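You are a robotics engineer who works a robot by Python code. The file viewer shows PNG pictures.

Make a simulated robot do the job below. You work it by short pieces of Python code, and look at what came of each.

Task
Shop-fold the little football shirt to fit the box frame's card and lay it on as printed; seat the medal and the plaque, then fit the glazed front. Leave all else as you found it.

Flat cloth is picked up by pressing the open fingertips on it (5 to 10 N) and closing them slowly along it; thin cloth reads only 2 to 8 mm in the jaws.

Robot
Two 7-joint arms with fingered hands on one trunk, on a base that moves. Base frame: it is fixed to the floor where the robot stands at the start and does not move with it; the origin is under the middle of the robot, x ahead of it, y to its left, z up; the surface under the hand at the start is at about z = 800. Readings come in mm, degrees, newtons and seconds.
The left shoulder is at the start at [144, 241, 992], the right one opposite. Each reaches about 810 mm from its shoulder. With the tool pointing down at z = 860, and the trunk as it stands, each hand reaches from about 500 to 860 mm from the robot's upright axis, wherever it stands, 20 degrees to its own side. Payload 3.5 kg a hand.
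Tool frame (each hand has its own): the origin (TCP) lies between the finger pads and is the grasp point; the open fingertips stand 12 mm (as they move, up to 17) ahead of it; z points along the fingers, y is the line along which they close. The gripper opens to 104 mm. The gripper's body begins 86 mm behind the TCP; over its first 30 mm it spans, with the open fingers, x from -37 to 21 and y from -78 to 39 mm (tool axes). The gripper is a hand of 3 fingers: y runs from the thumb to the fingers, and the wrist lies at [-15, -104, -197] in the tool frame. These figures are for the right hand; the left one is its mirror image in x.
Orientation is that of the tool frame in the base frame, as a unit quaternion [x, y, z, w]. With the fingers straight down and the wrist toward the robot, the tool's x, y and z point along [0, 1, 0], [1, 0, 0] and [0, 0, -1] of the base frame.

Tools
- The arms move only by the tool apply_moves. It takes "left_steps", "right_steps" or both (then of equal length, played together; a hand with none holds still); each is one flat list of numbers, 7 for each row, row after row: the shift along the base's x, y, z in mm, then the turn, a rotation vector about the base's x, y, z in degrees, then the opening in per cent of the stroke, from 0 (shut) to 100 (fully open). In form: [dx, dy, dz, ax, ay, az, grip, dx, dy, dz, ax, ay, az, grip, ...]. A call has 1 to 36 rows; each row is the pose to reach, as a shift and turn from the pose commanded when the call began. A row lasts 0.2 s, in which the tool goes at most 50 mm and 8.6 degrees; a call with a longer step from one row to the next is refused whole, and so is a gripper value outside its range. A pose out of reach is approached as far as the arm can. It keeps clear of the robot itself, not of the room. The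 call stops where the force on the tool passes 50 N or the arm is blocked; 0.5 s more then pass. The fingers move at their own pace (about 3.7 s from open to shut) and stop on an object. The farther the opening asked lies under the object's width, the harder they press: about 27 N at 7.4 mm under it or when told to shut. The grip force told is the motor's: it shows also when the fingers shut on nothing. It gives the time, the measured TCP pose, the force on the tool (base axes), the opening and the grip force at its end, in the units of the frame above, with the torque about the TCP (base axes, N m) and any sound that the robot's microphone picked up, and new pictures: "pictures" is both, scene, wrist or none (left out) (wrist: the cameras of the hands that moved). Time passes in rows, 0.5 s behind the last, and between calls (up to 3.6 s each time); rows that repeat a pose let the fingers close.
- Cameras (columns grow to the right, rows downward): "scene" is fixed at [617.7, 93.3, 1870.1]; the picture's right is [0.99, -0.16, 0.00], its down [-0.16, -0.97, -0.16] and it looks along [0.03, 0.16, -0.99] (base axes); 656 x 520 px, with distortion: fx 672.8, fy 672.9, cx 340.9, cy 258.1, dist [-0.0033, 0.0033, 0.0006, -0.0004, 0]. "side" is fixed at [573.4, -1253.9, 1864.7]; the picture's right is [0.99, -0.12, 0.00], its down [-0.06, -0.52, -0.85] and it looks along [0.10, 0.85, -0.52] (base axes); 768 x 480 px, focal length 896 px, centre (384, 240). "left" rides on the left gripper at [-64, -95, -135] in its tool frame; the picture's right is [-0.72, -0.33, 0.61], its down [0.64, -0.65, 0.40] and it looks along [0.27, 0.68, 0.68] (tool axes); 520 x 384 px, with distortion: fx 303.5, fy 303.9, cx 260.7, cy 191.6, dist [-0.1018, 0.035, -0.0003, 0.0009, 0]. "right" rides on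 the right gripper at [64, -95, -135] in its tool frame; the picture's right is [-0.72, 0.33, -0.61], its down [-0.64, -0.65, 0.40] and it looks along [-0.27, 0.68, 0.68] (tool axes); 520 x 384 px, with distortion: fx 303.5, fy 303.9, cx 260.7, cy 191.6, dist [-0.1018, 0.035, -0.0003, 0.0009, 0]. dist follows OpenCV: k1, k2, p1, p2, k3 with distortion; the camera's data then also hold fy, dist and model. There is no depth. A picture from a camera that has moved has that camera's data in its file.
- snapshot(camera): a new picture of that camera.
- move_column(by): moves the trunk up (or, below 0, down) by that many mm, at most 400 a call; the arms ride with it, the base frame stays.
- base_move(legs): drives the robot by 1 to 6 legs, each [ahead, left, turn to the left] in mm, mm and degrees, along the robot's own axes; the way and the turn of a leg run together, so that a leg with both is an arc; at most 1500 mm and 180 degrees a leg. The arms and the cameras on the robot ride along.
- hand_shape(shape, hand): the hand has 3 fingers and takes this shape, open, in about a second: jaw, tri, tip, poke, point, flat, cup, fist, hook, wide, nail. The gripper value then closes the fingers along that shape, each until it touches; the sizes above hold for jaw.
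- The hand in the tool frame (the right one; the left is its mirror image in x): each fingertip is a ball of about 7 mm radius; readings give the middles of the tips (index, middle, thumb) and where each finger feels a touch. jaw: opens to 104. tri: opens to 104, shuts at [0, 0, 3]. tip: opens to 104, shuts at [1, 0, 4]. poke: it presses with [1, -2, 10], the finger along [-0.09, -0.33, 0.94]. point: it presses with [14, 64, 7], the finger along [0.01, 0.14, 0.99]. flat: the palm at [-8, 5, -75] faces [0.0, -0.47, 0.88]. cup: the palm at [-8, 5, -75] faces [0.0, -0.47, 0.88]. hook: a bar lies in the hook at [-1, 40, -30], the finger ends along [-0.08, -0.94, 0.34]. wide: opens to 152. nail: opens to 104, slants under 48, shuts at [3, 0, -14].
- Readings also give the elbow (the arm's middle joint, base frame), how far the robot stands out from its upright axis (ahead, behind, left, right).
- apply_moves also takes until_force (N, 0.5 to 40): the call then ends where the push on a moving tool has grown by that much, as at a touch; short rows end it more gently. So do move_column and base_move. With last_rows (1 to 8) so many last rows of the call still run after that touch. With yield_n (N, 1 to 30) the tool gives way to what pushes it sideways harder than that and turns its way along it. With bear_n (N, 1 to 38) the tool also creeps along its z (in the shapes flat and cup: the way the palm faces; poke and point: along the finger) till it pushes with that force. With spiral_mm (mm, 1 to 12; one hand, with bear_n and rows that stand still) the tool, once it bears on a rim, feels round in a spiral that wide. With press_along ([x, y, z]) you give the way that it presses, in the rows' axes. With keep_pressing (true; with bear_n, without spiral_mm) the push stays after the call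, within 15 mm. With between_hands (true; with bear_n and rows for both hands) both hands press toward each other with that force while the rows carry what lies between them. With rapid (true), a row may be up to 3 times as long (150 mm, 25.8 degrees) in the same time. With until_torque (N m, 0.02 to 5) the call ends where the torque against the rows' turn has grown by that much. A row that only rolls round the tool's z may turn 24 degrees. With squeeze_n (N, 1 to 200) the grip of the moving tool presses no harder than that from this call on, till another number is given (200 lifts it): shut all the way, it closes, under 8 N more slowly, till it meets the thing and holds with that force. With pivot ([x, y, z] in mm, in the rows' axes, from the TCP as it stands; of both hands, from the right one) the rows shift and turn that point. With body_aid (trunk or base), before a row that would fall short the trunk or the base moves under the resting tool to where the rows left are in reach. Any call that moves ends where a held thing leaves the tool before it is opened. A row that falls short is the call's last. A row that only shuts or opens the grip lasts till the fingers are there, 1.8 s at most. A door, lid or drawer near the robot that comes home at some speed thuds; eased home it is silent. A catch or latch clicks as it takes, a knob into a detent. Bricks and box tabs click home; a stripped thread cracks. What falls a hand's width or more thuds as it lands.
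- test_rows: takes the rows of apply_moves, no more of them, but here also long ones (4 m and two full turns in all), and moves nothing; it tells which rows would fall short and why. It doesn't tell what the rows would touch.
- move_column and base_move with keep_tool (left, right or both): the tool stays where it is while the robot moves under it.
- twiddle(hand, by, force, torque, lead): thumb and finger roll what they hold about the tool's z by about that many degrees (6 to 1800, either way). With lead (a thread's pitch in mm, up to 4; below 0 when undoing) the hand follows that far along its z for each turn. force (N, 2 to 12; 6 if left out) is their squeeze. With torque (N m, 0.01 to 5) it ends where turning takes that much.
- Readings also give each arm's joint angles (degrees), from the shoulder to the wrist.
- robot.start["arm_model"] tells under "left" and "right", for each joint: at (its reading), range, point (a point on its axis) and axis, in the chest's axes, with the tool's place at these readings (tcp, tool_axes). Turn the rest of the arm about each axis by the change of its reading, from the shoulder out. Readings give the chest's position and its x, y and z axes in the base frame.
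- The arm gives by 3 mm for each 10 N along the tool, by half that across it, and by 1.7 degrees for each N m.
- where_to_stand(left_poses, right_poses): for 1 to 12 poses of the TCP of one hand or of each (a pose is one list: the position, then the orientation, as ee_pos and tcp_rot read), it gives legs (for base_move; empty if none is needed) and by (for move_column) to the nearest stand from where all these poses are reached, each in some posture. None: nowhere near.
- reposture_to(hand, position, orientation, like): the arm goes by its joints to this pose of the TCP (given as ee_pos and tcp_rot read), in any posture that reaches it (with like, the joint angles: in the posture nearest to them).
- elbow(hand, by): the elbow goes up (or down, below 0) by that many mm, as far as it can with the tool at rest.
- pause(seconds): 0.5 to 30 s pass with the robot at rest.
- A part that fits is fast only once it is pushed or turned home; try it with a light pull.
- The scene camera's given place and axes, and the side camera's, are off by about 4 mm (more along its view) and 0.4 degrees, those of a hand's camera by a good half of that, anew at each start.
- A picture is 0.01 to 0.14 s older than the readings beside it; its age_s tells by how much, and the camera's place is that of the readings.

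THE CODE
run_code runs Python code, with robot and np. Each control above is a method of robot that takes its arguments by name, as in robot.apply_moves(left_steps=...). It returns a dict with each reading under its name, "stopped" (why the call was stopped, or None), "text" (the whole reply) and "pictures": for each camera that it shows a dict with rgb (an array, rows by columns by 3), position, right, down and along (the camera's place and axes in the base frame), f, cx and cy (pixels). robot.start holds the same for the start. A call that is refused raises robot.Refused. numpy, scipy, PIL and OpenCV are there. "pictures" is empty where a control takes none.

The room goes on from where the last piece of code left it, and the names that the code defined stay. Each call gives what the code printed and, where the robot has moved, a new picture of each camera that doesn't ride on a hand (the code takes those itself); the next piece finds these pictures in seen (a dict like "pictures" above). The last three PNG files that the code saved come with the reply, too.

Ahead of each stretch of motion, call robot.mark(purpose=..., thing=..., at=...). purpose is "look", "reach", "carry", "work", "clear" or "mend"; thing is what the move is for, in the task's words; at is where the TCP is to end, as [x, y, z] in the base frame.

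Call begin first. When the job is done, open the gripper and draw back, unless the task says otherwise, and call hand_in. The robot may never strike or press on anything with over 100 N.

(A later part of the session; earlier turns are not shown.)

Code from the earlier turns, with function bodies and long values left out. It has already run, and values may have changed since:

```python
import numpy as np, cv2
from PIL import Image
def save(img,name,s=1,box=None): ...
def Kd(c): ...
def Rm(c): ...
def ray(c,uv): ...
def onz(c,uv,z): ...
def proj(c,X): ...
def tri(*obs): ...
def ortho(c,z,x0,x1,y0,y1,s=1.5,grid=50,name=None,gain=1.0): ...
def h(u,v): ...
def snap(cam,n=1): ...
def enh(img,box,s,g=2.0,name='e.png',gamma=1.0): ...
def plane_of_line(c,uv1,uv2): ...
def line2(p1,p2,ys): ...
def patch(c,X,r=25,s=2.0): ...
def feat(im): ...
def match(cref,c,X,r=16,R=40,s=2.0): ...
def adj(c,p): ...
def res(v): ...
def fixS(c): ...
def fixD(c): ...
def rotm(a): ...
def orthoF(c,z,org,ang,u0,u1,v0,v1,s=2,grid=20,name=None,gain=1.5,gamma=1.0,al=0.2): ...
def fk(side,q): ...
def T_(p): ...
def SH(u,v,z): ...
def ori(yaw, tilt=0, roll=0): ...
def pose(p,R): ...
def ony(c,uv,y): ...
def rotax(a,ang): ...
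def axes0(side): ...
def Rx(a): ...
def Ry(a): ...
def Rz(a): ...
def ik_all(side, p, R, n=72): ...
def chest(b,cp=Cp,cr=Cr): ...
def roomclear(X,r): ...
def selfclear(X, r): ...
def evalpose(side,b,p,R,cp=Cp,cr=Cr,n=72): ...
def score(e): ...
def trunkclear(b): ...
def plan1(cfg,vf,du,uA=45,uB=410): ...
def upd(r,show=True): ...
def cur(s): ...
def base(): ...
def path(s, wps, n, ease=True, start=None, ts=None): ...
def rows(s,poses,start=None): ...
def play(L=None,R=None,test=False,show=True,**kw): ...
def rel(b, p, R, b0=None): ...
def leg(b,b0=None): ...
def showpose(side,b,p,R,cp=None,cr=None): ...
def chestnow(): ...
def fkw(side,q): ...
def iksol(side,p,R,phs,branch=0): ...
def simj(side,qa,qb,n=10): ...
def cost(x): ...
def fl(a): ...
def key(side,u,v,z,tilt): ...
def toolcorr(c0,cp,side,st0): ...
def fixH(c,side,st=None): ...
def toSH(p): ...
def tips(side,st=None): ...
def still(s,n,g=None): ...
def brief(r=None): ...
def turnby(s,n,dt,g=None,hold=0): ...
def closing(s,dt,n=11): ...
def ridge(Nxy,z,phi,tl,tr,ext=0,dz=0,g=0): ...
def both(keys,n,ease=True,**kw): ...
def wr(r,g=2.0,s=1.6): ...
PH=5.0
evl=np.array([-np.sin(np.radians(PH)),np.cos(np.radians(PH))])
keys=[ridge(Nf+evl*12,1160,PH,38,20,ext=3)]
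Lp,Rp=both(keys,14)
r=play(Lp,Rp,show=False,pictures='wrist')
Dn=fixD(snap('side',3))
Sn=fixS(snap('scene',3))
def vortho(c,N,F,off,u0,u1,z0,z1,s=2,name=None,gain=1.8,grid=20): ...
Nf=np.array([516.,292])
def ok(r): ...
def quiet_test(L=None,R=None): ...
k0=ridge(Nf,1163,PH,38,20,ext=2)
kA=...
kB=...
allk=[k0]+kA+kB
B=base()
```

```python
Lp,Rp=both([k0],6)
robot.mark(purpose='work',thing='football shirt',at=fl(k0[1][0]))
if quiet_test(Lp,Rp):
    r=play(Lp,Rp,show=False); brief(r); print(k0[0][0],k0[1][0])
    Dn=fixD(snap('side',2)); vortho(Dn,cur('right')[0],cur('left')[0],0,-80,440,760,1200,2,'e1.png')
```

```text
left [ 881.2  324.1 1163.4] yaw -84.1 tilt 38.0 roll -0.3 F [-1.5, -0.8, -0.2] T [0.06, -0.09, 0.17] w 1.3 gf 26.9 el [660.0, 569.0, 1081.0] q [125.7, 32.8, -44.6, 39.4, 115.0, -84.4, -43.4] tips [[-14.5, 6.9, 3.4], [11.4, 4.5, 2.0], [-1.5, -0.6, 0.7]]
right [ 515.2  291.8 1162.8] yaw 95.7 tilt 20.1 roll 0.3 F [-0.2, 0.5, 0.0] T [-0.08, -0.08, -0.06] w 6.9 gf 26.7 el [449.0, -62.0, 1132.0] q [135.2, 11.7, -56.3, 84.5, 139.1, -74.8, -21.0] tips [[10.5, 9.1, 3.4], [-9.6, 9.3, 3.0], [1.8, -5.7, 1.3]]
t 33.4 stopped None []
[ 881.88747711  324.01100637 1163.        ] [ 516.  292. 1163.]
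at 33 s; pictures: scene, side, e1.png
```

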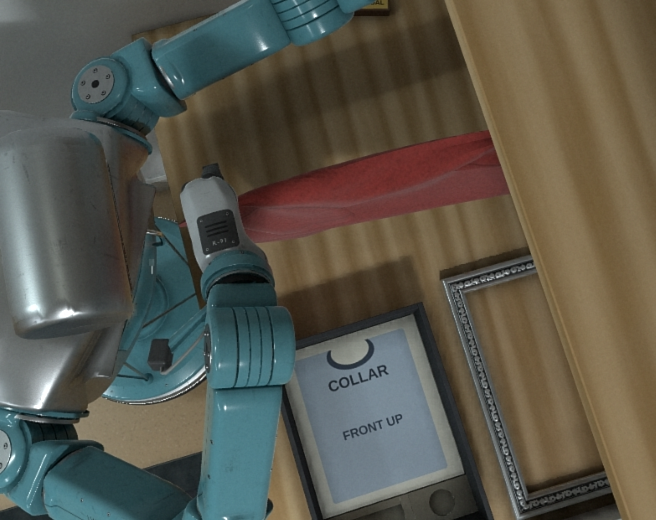

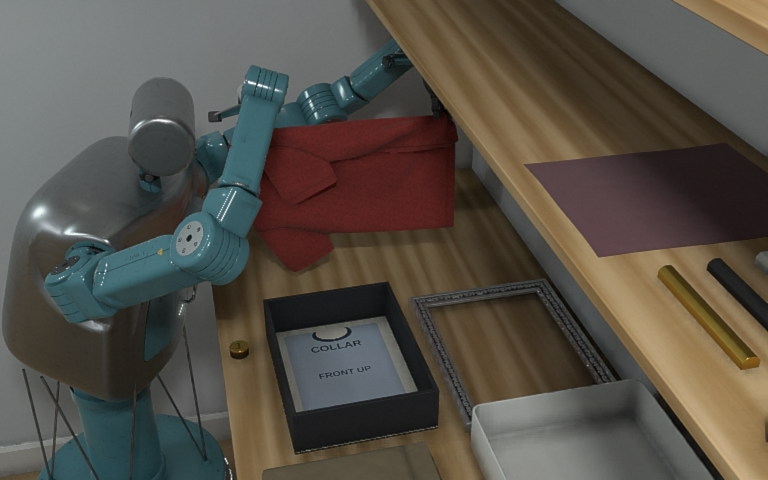

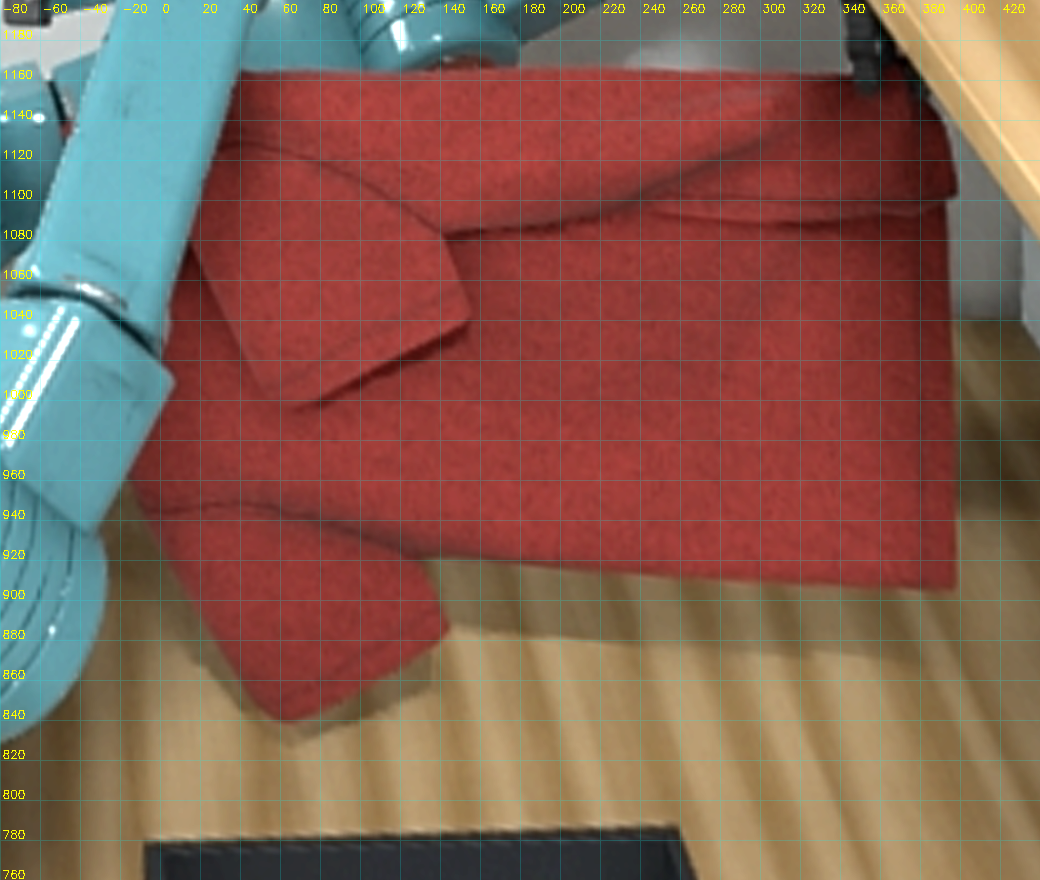

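```python
kA=[ridge(Nf+evl*18,1143,PH,34,19,ext=2),ridge(Nf+evl*65,1114,PH,23,17,ext=2),ridge(Nf+evl*125,1058,PH,8,14,ext=2),ridge(Nf+evl*195,998,PH,-6,12,ext=2)]
Lp,Rp=both(kA,18)
robot.mark(purpose='work',thing='football shirt',at=fl(kA[-1][1][0]))
if quiet_test(Lp,Rp):
    r=play(Lp,Rp,show=False,pictures='wrist'); brief(r); wr(r)
    Dn=fixD(snap('side',2));Sn=fixS(snap('scene',2))
    a=orthoF(Sn,801,Nf,PH,-80,440,-40,260,1.9);b=orthoF(Dn,801,Nf,PH,-80,440,-40,260,1.9); Image.fromarray(np.vstack([a,b])).save('e1.png')
```

```text
left [865.3 518.3 998. ] yaw -84.2 tilt -5.7 roll 0.3 F [0.0, -0.4, 0.3] T [0.06, 0.03, -0.02] w 1.3 gf 27.2 el [643.0, 648.0, 1049.0] q [121.8, 49.7, -58.2, 52.3, 99.0, -109.5, -52.3] tips [[-14.5, 6.9, 3.4], [11.4, 4.5, 2.0], [-1.5, -0.6, 0.7]]
right [499.3 486.8 997.7] yaw 95.8 tilt 11.8 roll -0.2 F [0.1, 0.5, 0.5] T [-0.12, -0.05, 0.01] w 6.6 gf 27.3 el [465.0, 73.0, 1158.0] q [144.9, -12.8, -84.0, 87.6, 138.7, -42.0, -20.6] tips [[10.5, 9.1, 3.4], [-9.6, 9.3, 3.0], [1.8, -5.7, 1.3]]
t 37.5 stopped None []
at 38 s; pictures: scene, side, left.png, right.png, e1.png
```

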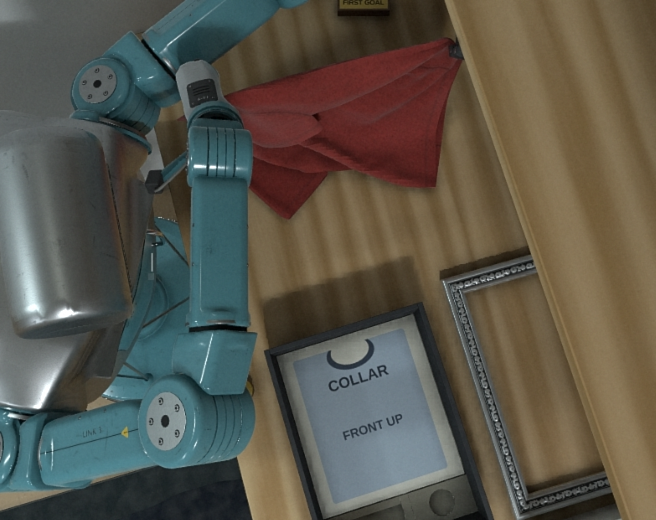

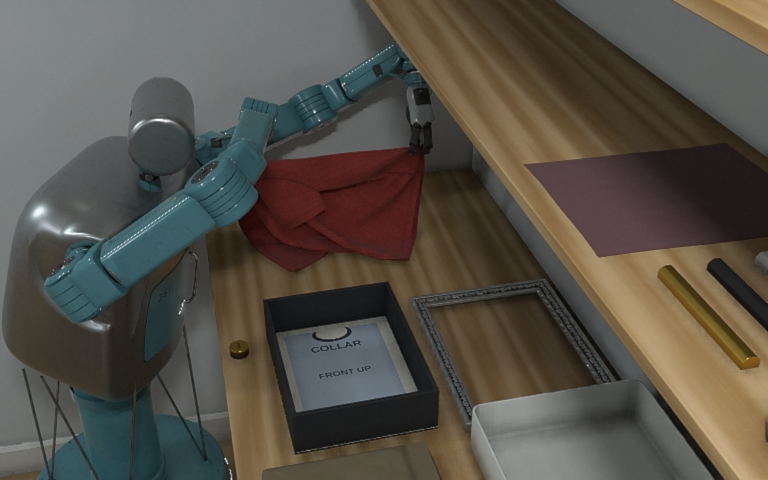

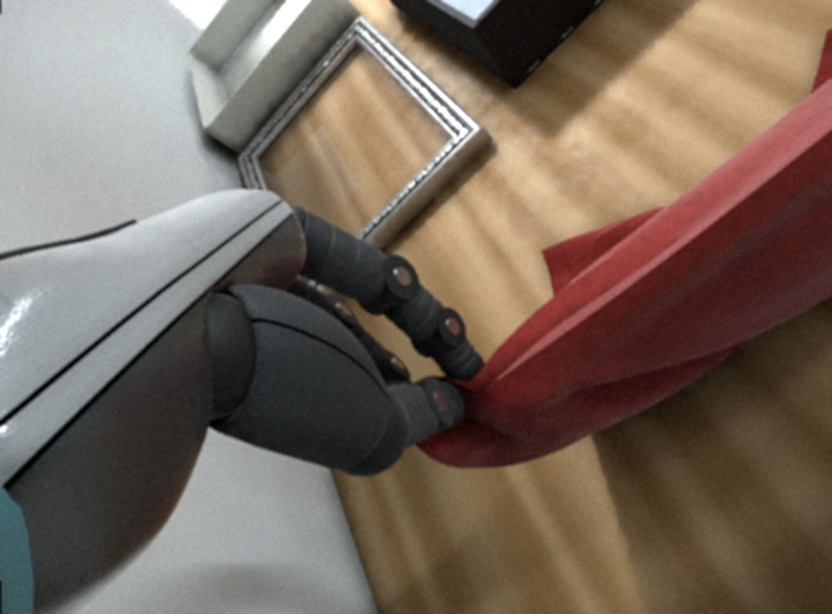

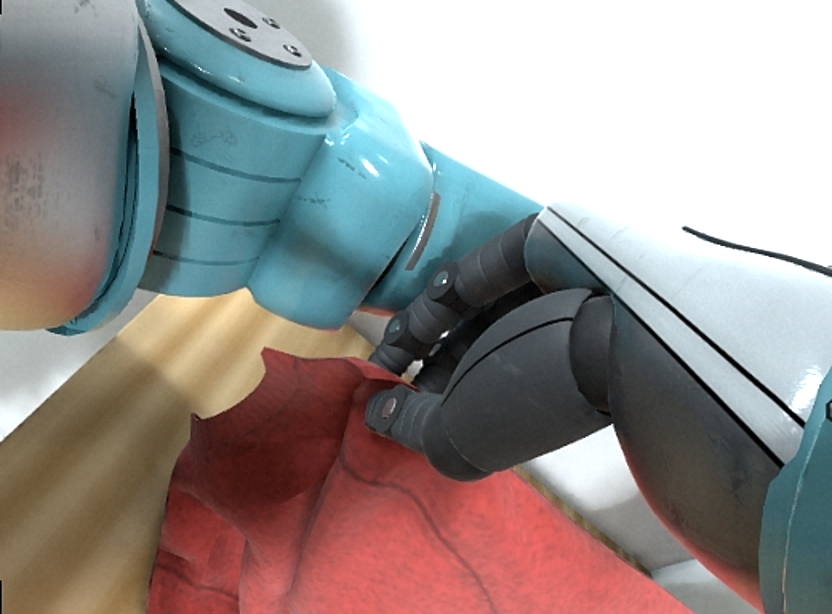

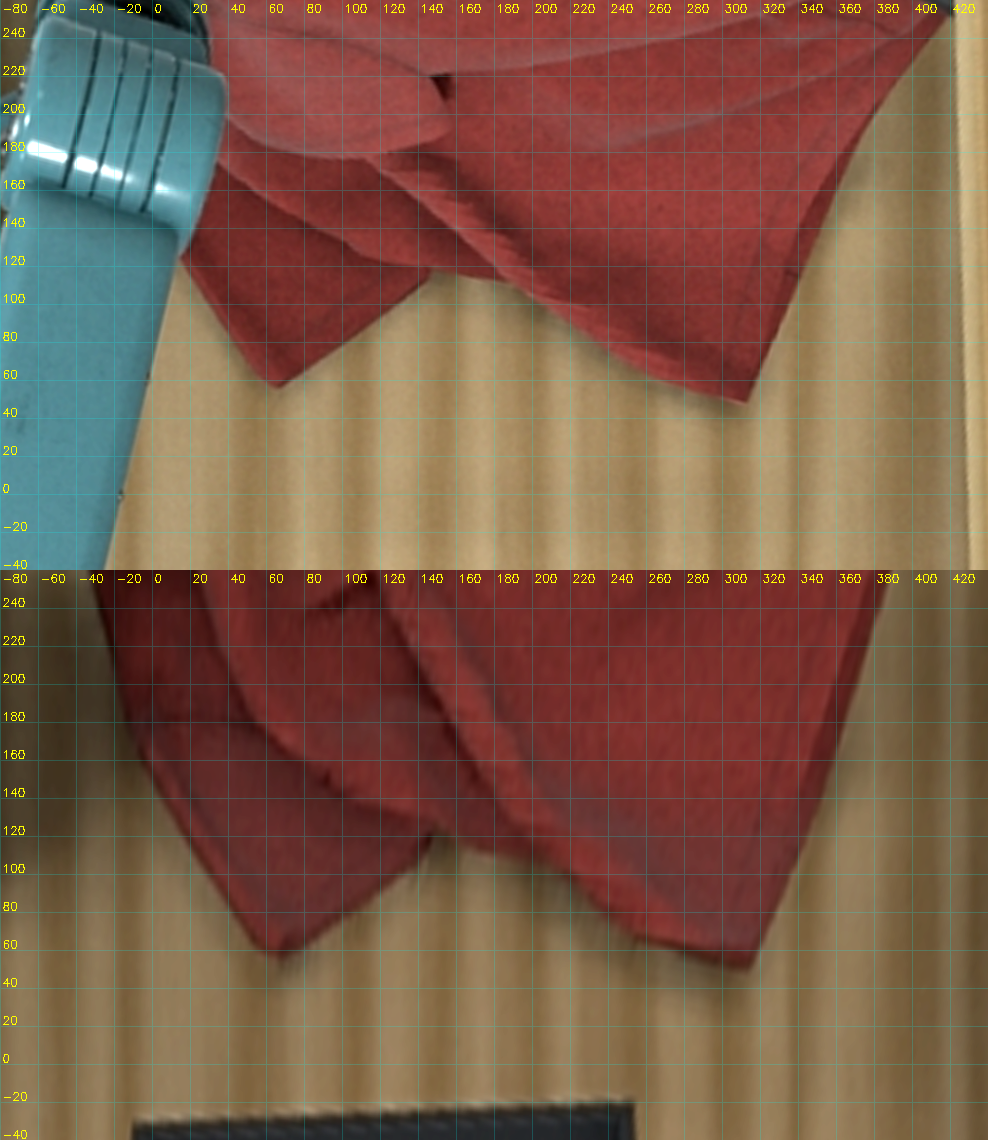

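```python
kk=[ridge(Nf+evl*160,1062,PH,10,14,ext=3),ridge(Nf+evl*112,1114,PH,24,17,ext=3)]
Lp,Rp=both(kk,12)
showpose('left',base(),*kk[-1][0][:2])
robot.mark(purpose='mend',thing='football shirt',at=fl(kk[-1][1][0]))
if quiet_test(Lp,Rp):
    r=play(Lp,Rp,show=False,pictures='wrist'); brief(r); wr(r)
    Dn=fixD(snap('side',2));Sn=fixS(snap('scene',2))
    a=orthoF(Sn,801,Nf,PH,-80,440,-40,260,1.9);b=vortho(Dn,cur('right')[0],cur('left')[0],0,-80,440,740,1140,1.9); Image.fromarray(np.vstack([a,b])).save('e1.png')
```

```text
left [ 873.  436. 1114.] L 569 W [ 871.  612. 1252.] | 0:(5,38,136) 14:(10,38,139) 29:(15,38,142) 45:(19,38,144) 59:(22,38,145) 74:(22,38,144) 90:(17,38,142) 105:(5,38,140) 119:(1,38,136) 180:(2,38,118) 194:(7,38,114) 210:(2,38,111) 344:(0,38,132)
left [ 873.4  435.5 1114.2] yaw -84.3 tilt 23.8 roll -0.1 F [-1.8, -0.6, -0.8] T [-0.01, -0.15, 0.17] w 1.3 gf 26.7 el [650.0, 610.0, 1082.0] q [127.7, 40.6, -45.7, 37.0, 108.5, -101.8, -48.5] tips [[-14.5, 6.9, 3.4], [11.4, 4.5, 2.0], [-0.8, -0.9, -0.3]]
right [ 506.7  403.3 1114.1] yaw 95.5 tilt 17.1 roll -0.1 F [0.2, 0.9, 0.1] T [-0.16, -0.04, -0.01] w 6.6 gf 27.0 el [452.0, 3.0, 1167.0] q [144.2, 0.7, -70.9, 85.1, 142.3, -57.8, -21.7] tips [[10.5, 9.1, 3.4], [-9.6, 9.3, 3.0], [1.8, -5.7, 1.3]]
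t 40.5 stopped None []
at 41 s; pictures: scene, side, left.png, right.png, e1.png
```

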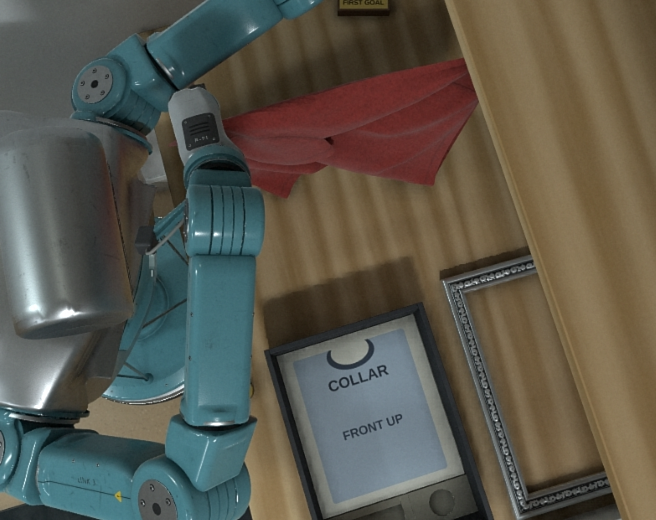

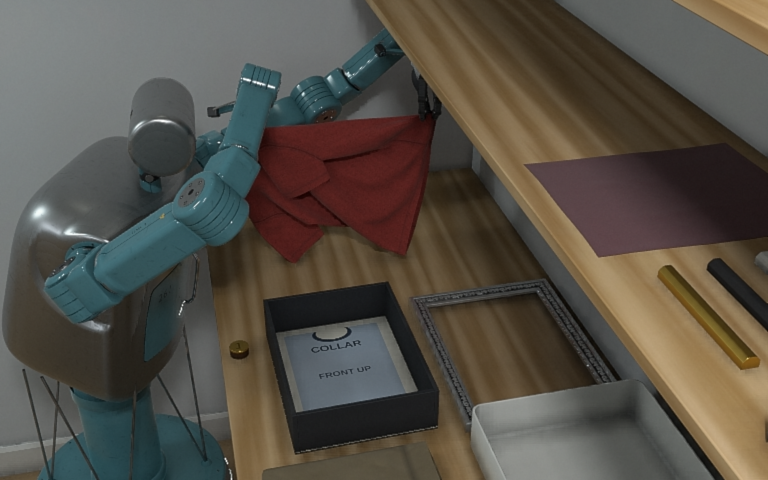

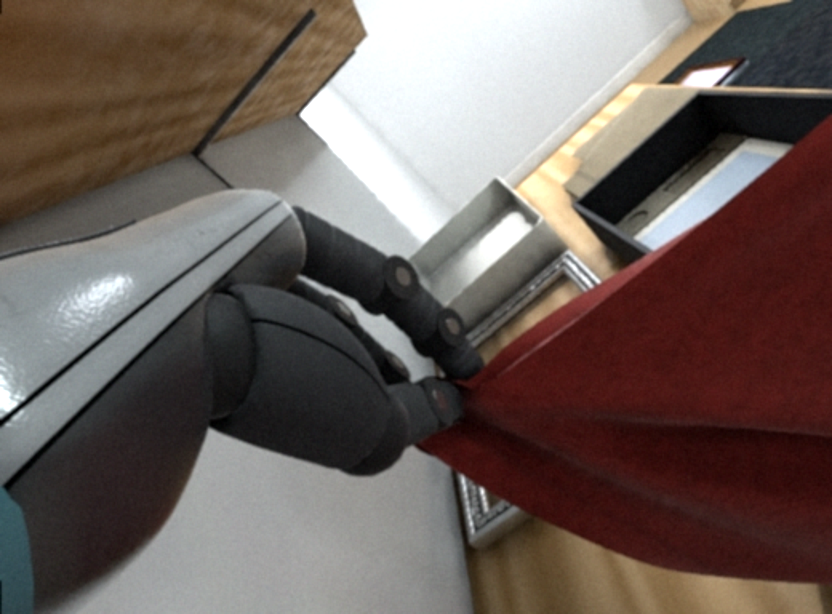

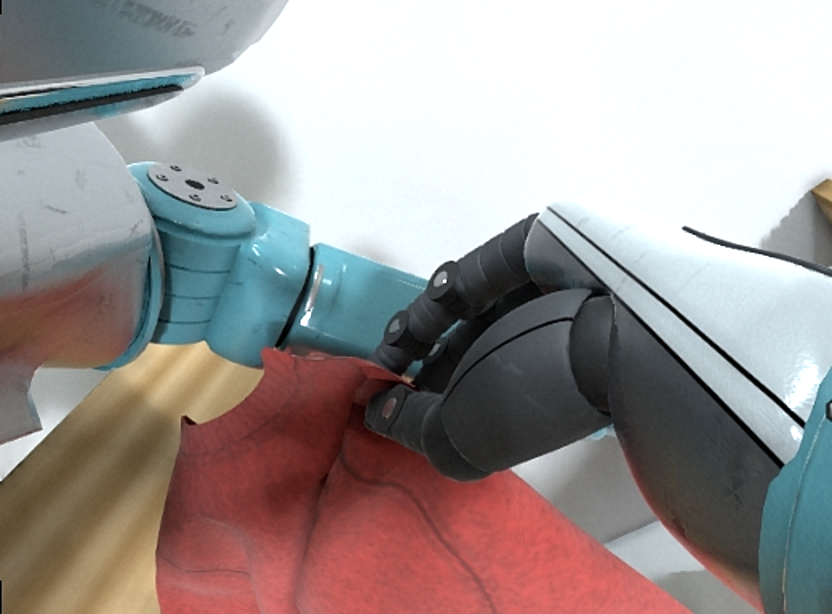

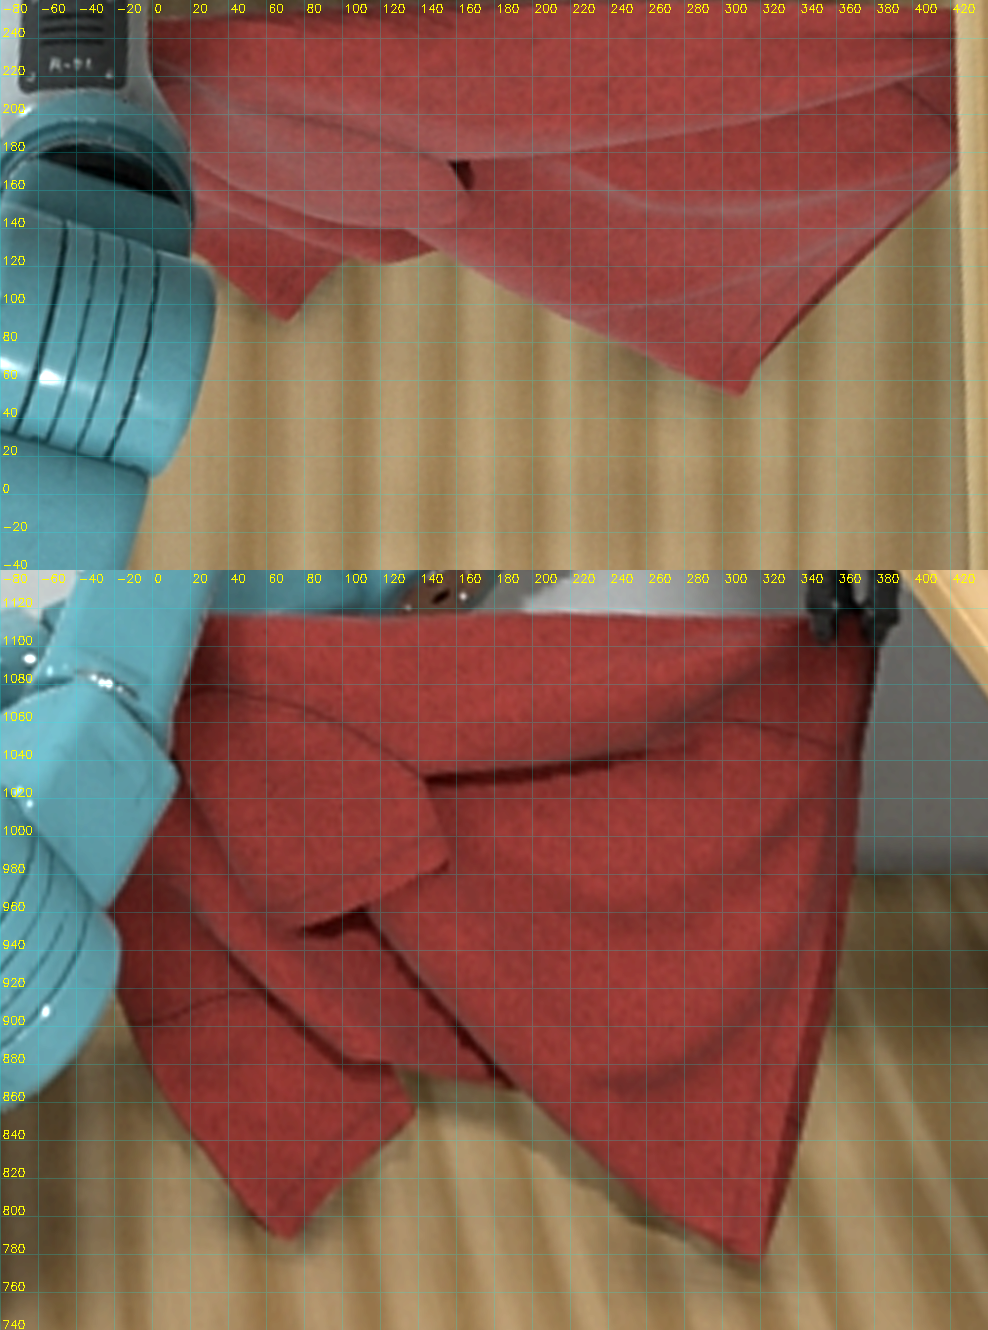

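```python
kk=[ridge(Nf+evl*85,1152,PH,36,19,ext=2),ridge(Nf+evl*-25,1165,PH,39,20,ext=2)]
Lp,Rp=both(kk,12)
for k in kk: showpose('left',base(),*k[0][:2])
robot.mark(purpose='mend',thing='football shirt',at=fl(kk[-1][1][0]))
if quiet_test(Lp,Rp):
    r=play(Lp,Rp,show=False,pictures='wrist'); brief(r); wr(r)
    Dn=fixD(snap('side',2));Sn=fixS(snap('scene',2))
    vortho(Dn,cur('right')[0],cur('left')[0],0,-80,440,760,1200,2,'e1.png')
```

```text
left [ 874.  409. 1152.] L 567 W [ 870.  610. 1250.] | 0:(14,39,136) 14:(19,39,140) 29:(23,39,143) 45:(27,39,145) 59:(29,39,145) 74:(22,39,145) 90:(16,39,143) 105:(6,39,140) 119:(1,39,136) 180:(2,39,117) 194:(8,39,113) 210:(3,39,109) 330:(4,39,126) 344:(9,39,131)
left [ 884.  299. 1165.] L 568 W [ 879.  505. 1253.] | 0:(22,37,117) 14:(27,37,122) 29:(32,37,126) 45:(35,37,128) 59:(35,37,130) 74:(29,37,131) 90:(24,37,130) 105:(19,37,127) 119:(3,37,124) 194:(2,37,98) 210:(16,37,94) 224:(12,37,91) 239:(9,37,89) 254:(6,37,88) 270:(5,37,89) 285:(5,37,92) 299:(6,37,96) 315:(9,37,100) 330:(13,37,106) 344:(17,37,111)
left [ 883.9  299.  1165.3] yaw -84.8 tilt 38.8 roll 0.3 F [-2.0, -0.2, -0.6] T [-0.03, -0.11, 0.22] w 1.3 gf 26.6 el [663.0, 553.0, 1082.0] q [125.6, 29.5, -43.3, 37.8, 113.2, -82.6, -44.0] tips [[-14.5, 6.9, 3.4], [11.4, 4.5, 2.0], [-0.8, -0.9, -0.3]]
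right [ 517.9  266.6 1165.7] yaw 95.3 tilt 19.6 roll 0.2 F [-0.2, 0.6, 0.4] T [-0.15, -0.08, -0.06] w 6.6 gf 27.0 el [439.0, -77.0, 1134.0] q [136.3, 15.3, -57.9, 84.0, 142.3, -76.7, -23.5] tips [[10.5, 9.1, 3.4], [-9.6, 9.3, 3.0], [1.8, -5.7, 1.3]]
t 44.0 stopped None []
at 45 s; pictures: scene, side, left.png, right.png, e1.png
```

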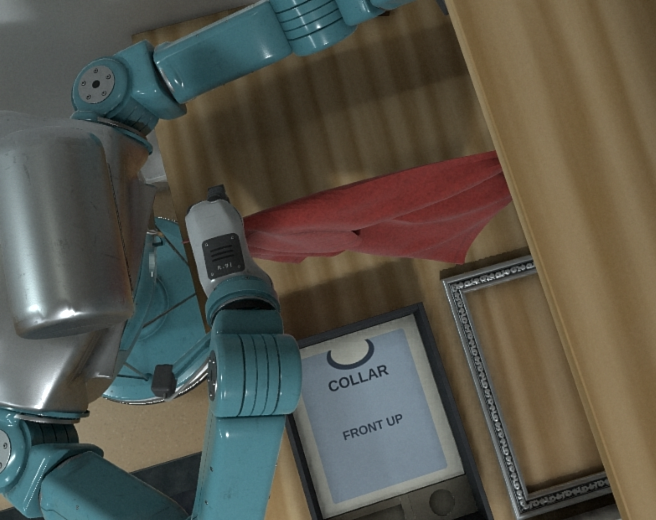

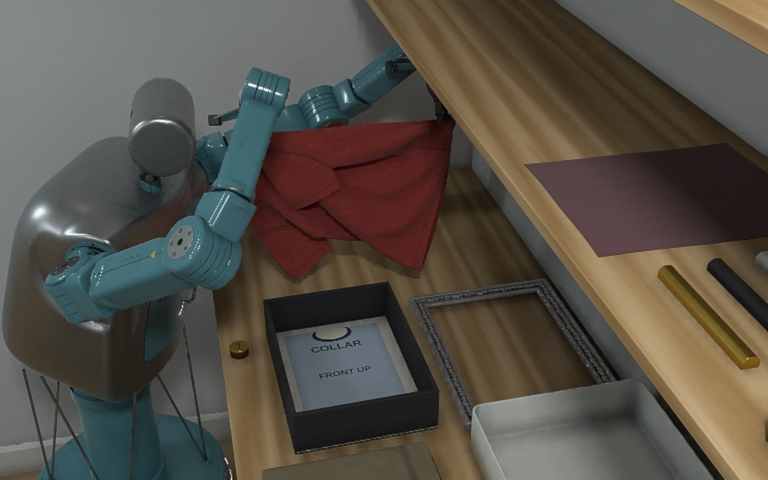

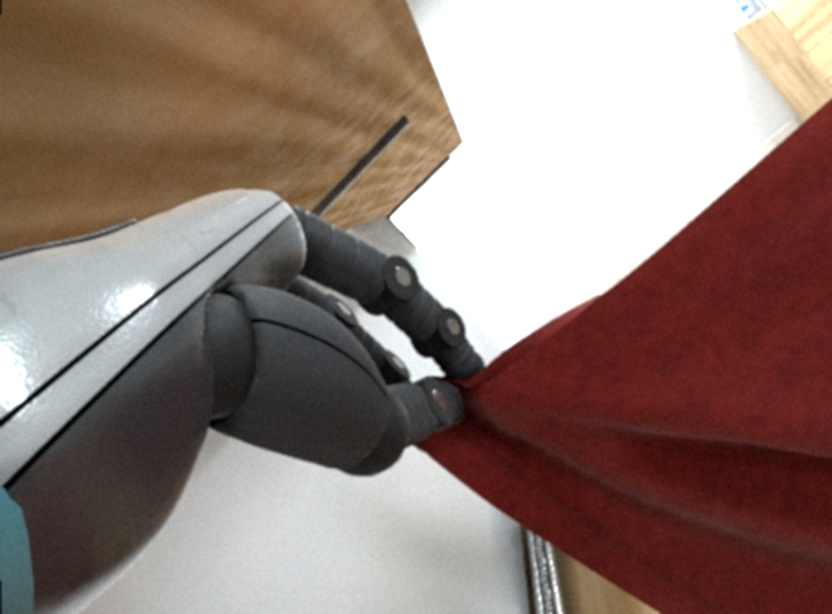

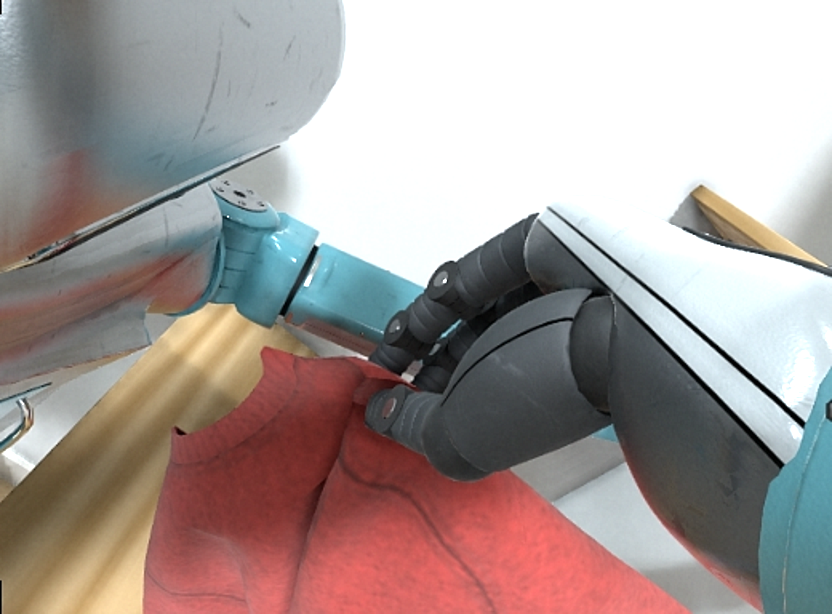

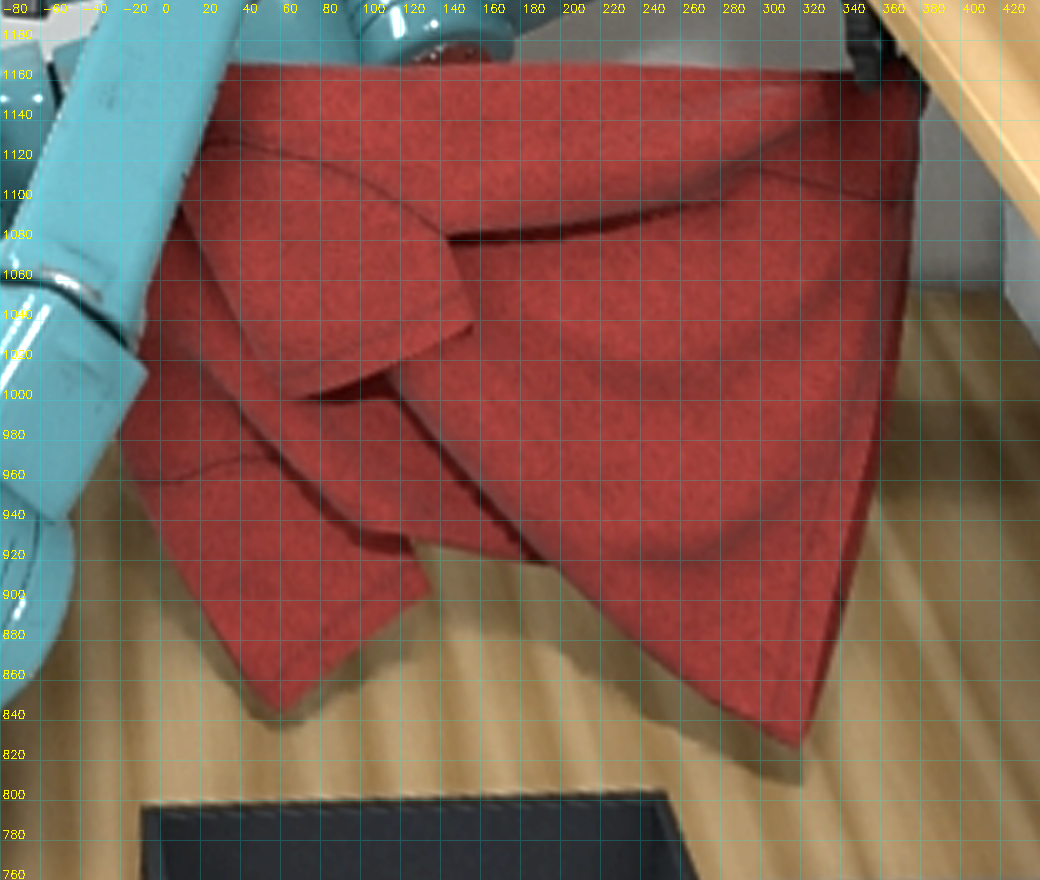

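```python
def LF(p): return np.r_[((np.array(p[:2])-Nf)@rotm(PH)),p[2]].round(1)
X,e=tri((Sn,(463,264)),(Dn,(420,271)));print(LF(X),e)
for uv in [(301,262),(285,262),(335,256)]:
    X,e=tri((Sn,uv),(Dn,(298,279)));print(LF(X),e)
o,v=ray(Dn,(298,279))
im=np.array(Image.fromarray(np.clip(Sn['rgb']*1.9,0,255).astype(np.uint8)).resize((656*4,520*4),Image.BICUBIC))
for z in range(800,861,10):
    p=o+v*(z-o[2])/v[2]; uv=proj(Sn,p)[0]; print(z,LF(p)); cv2.circle(im,(int(uv[0]*4+2),int(uv[1]*4+2)),3,(0,255,0),-1)
Image.fromarray(im[560:1160,900:2100]).save('e1.png')
```

```text
[304.8 -95.1 868.4] [1.4, 1.4]
[ 67.  -24.6 835.6] [2.1, 2.1]
[ 55.1 -19.9 834.2] [10.3, 10.3]
[ 93.9 -27.1 836.6] [29.1, 29.1]
800 [ 69.9  28.2 800. ]
810 [ 68.5  13.4 810. ]
820 [ 67.1  -1.3 820. ]
830 [ 65.7 -16.1 830. ]
840 [ 64.4 -30.8 840. ]
850 [ 63.  -45.6 850. ]
860 [ 61.6 -60.3 860. ]
at 45 s; pictures: e1.png
```

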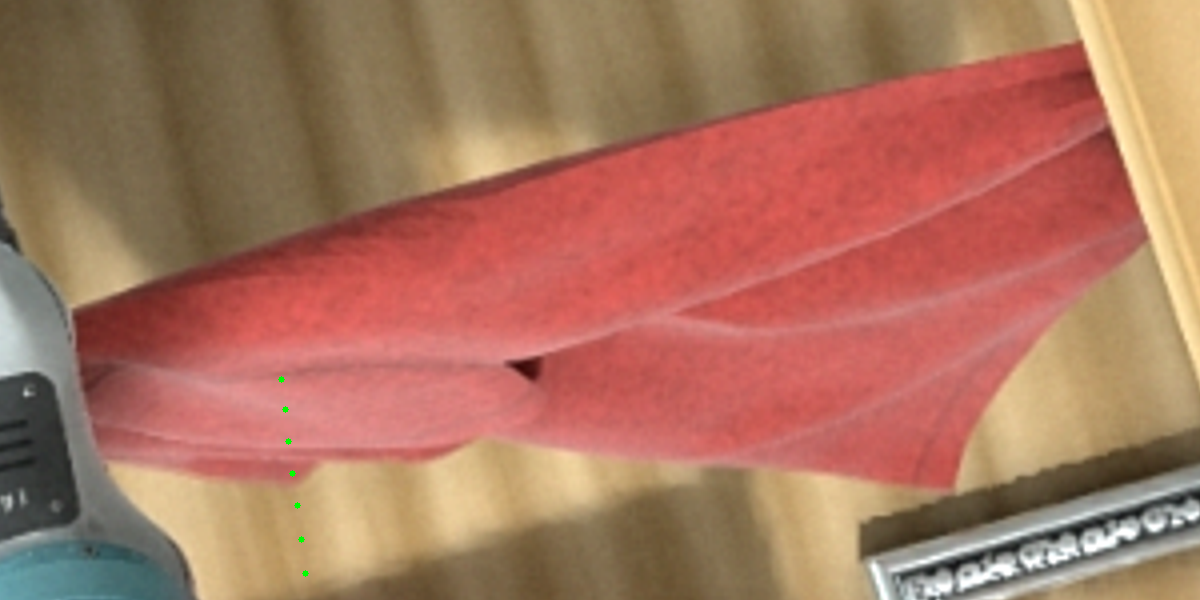

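```python
kA=[ridge(Nf+evl*-18,1138,PH,34,19,ext=2),ridge(Nf+evl*18,1119,PH,28,18,ext=2),ridge(Nf+evl*72,1095,PH,19,16,ext=2),ridge(Nf+evl*132,1052,PH,7,14,ext=2),ridge(Nf+evl*196,998,PH,-6,12,ext=2)]
Lp,Rp=both(kA,22)
robot.mark(purpose='work',thing='football shirt',at=fl(kA[-1][1][0]))
if quiet_test(Lp,Rp):
    r=play(Lp,Rp,show=False,pictures='wrist'); brief(r); wr(r,2.4)
    Dn=fixD(snap('side',2));Sn=fixS(snap('scene',2))
    a=orthoF(Sn,801,Nf,PH,-80,440,-40,260,1.9);b=orthoF(Dn,801,Nf,PH,-80,440,-40,260,1.9); Image.fromarray(np.vstack([a,b])).save('e1.png')
```

```text
left [865.  519.5 997.6] yaw -84.0 tilt -5.7 roll -0.0 F [-0.2, -0.4, 0.4] T [0.07, 0.0, -0.01] w 1.3 gf 27.3 el [642.0, 649.0, 1049.0] q [122.0, 49.9, -58.4, 52.3, 99.2, -109.6, -52.0] tips [[-14.5, 6.9, 3.4], [11.4, 4.5, 2.0], [-0.8, -0.9, -0.3]]
right [498.8 488.1 997.8] yaw 95.6 tilt 12.4 roll -0.1 F [0.1, 0.1, 1.2] T [-0.16, -0.09, -0.01] w 6.6 gf 26.9 el [470.0, 72.0, 1150.0] q [143.2, -12.9, -82.5, 87.9, 135.5, -42.6, -18.3] tips [[10.5, 9.1, 3.4], [-9.6, 9.3, 3.0], [1.8, -5.7, 1.3]]
t 49.6 stopped None []
at 50 s; pictures: scene, side, left.png, right.png, e1.png
```

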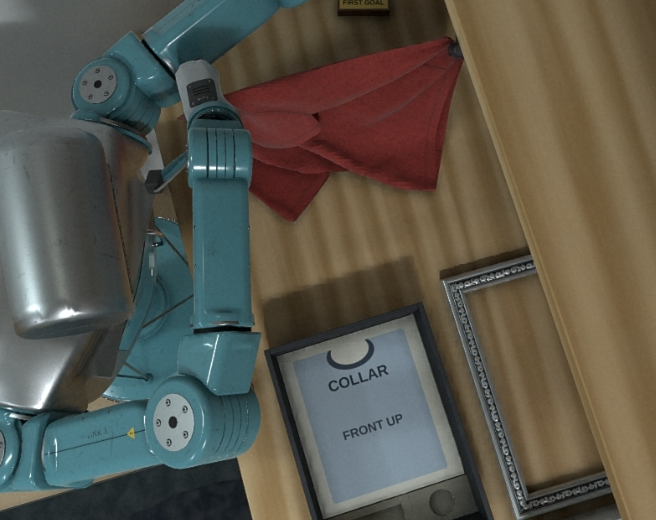

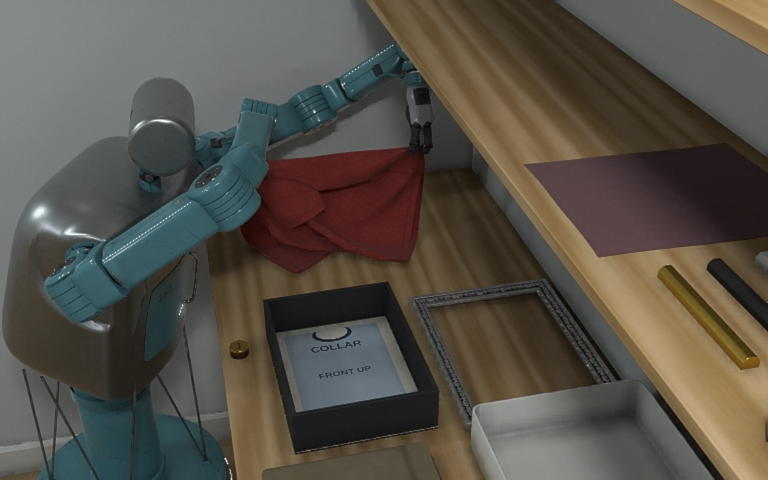

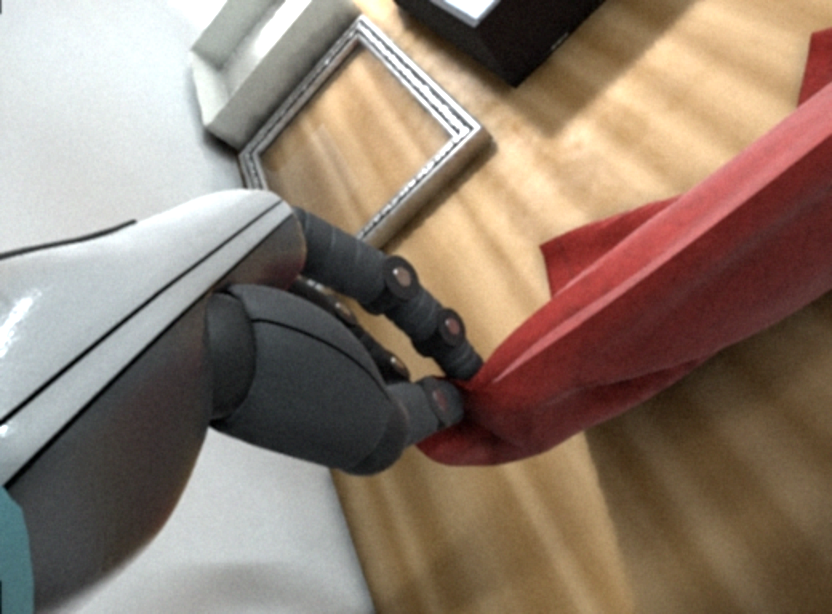

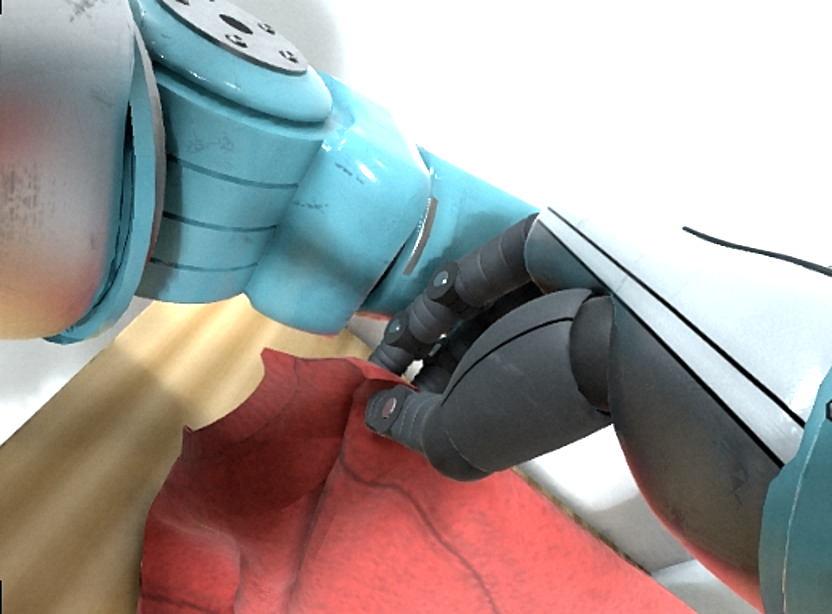

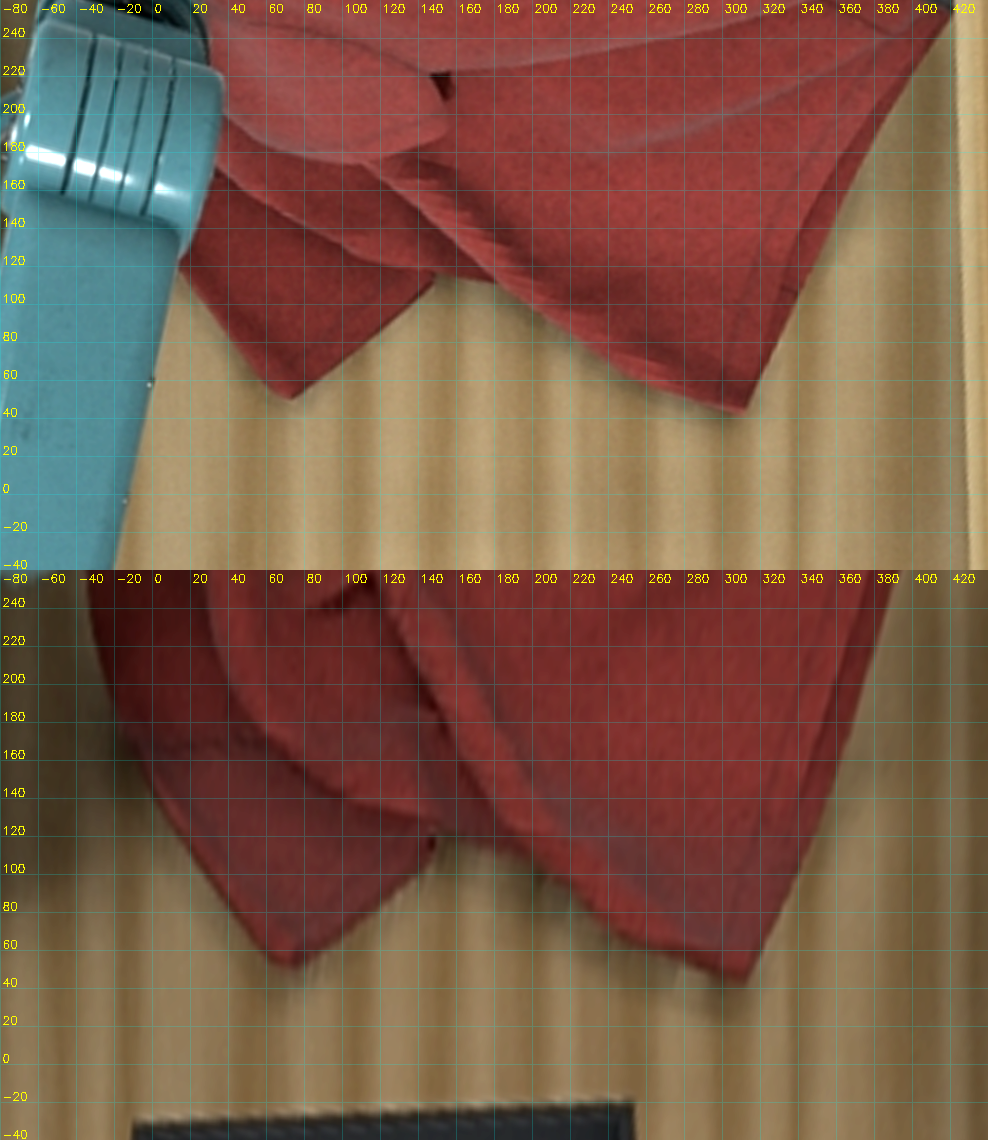

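```python
kB=[ridge(Nf+evl*(196-d),801+H,PH,tl,tr,ext=2) for d,H,tl,tr in [(14,180,-10,14),(46,160,-14,17),(72,132,-18,20),(90,103,-20,20),(106,82,-20,20),(130,66,-20,20),(156,44,-20,20)]]
Lp,Rp=both(kB,22)
robot.mark(purpose='work',thing='football shirt',at=fl(kB[-1][1][0]))
if quiet_test(Lp,Rp):
    r=play(Lp,Rp,show=False,pictures='wrist'); brief(r); wr(r,2.4)
    Dn=fixD(snap('side',2));Sn=fixS(snap('scene',2))
    a=orthoF(Sn,810,Nf,PH,-80,440,-40,260,1.9);b=orthoF(Dn,810,Nf,PH,-80,440,-40,260,1.9); Image.fromarray(np.vstack([a,b])).save('e1.png')
```

```text
left [878.5 363.9 845.2] yaw -84.3 tilt -19.8 roll 0.2 F [0.0, 0.8, 0.6] T [-0.09, 0.04, 0.01] w 1.3 gf 27.1 el [675.0, 562.0, 996.0] q [108.8, 33.5, -69.7, 58.9, 89.6, -92.5, -39.1] tips [[-14.5, 6.9, 3.4], [11.4, 4.5, 2.0], [-0.8, -0.9, -0.3]]
right [512.7 331.  844.6] yaw 95.6 tilt 19.7 roll -0.0 F [-0.2, 1.7, 1.0] T [-0.3, -0.08, -0.02] w 6.6 gf 27.3 el [464.0, -97.0, 1034.0] q [119.2, 18.0, -98.1, 118.1, 124.1, -28.9, -35.2] tips [[10.5, 9.1, 3.4], [-9.6, 9.3, 3.0], [1.8, -5.7, 1.3]]
t 54.9 stopped None []
at 55 s; pictures: scene, side, left.png, right.png, e1.png
```

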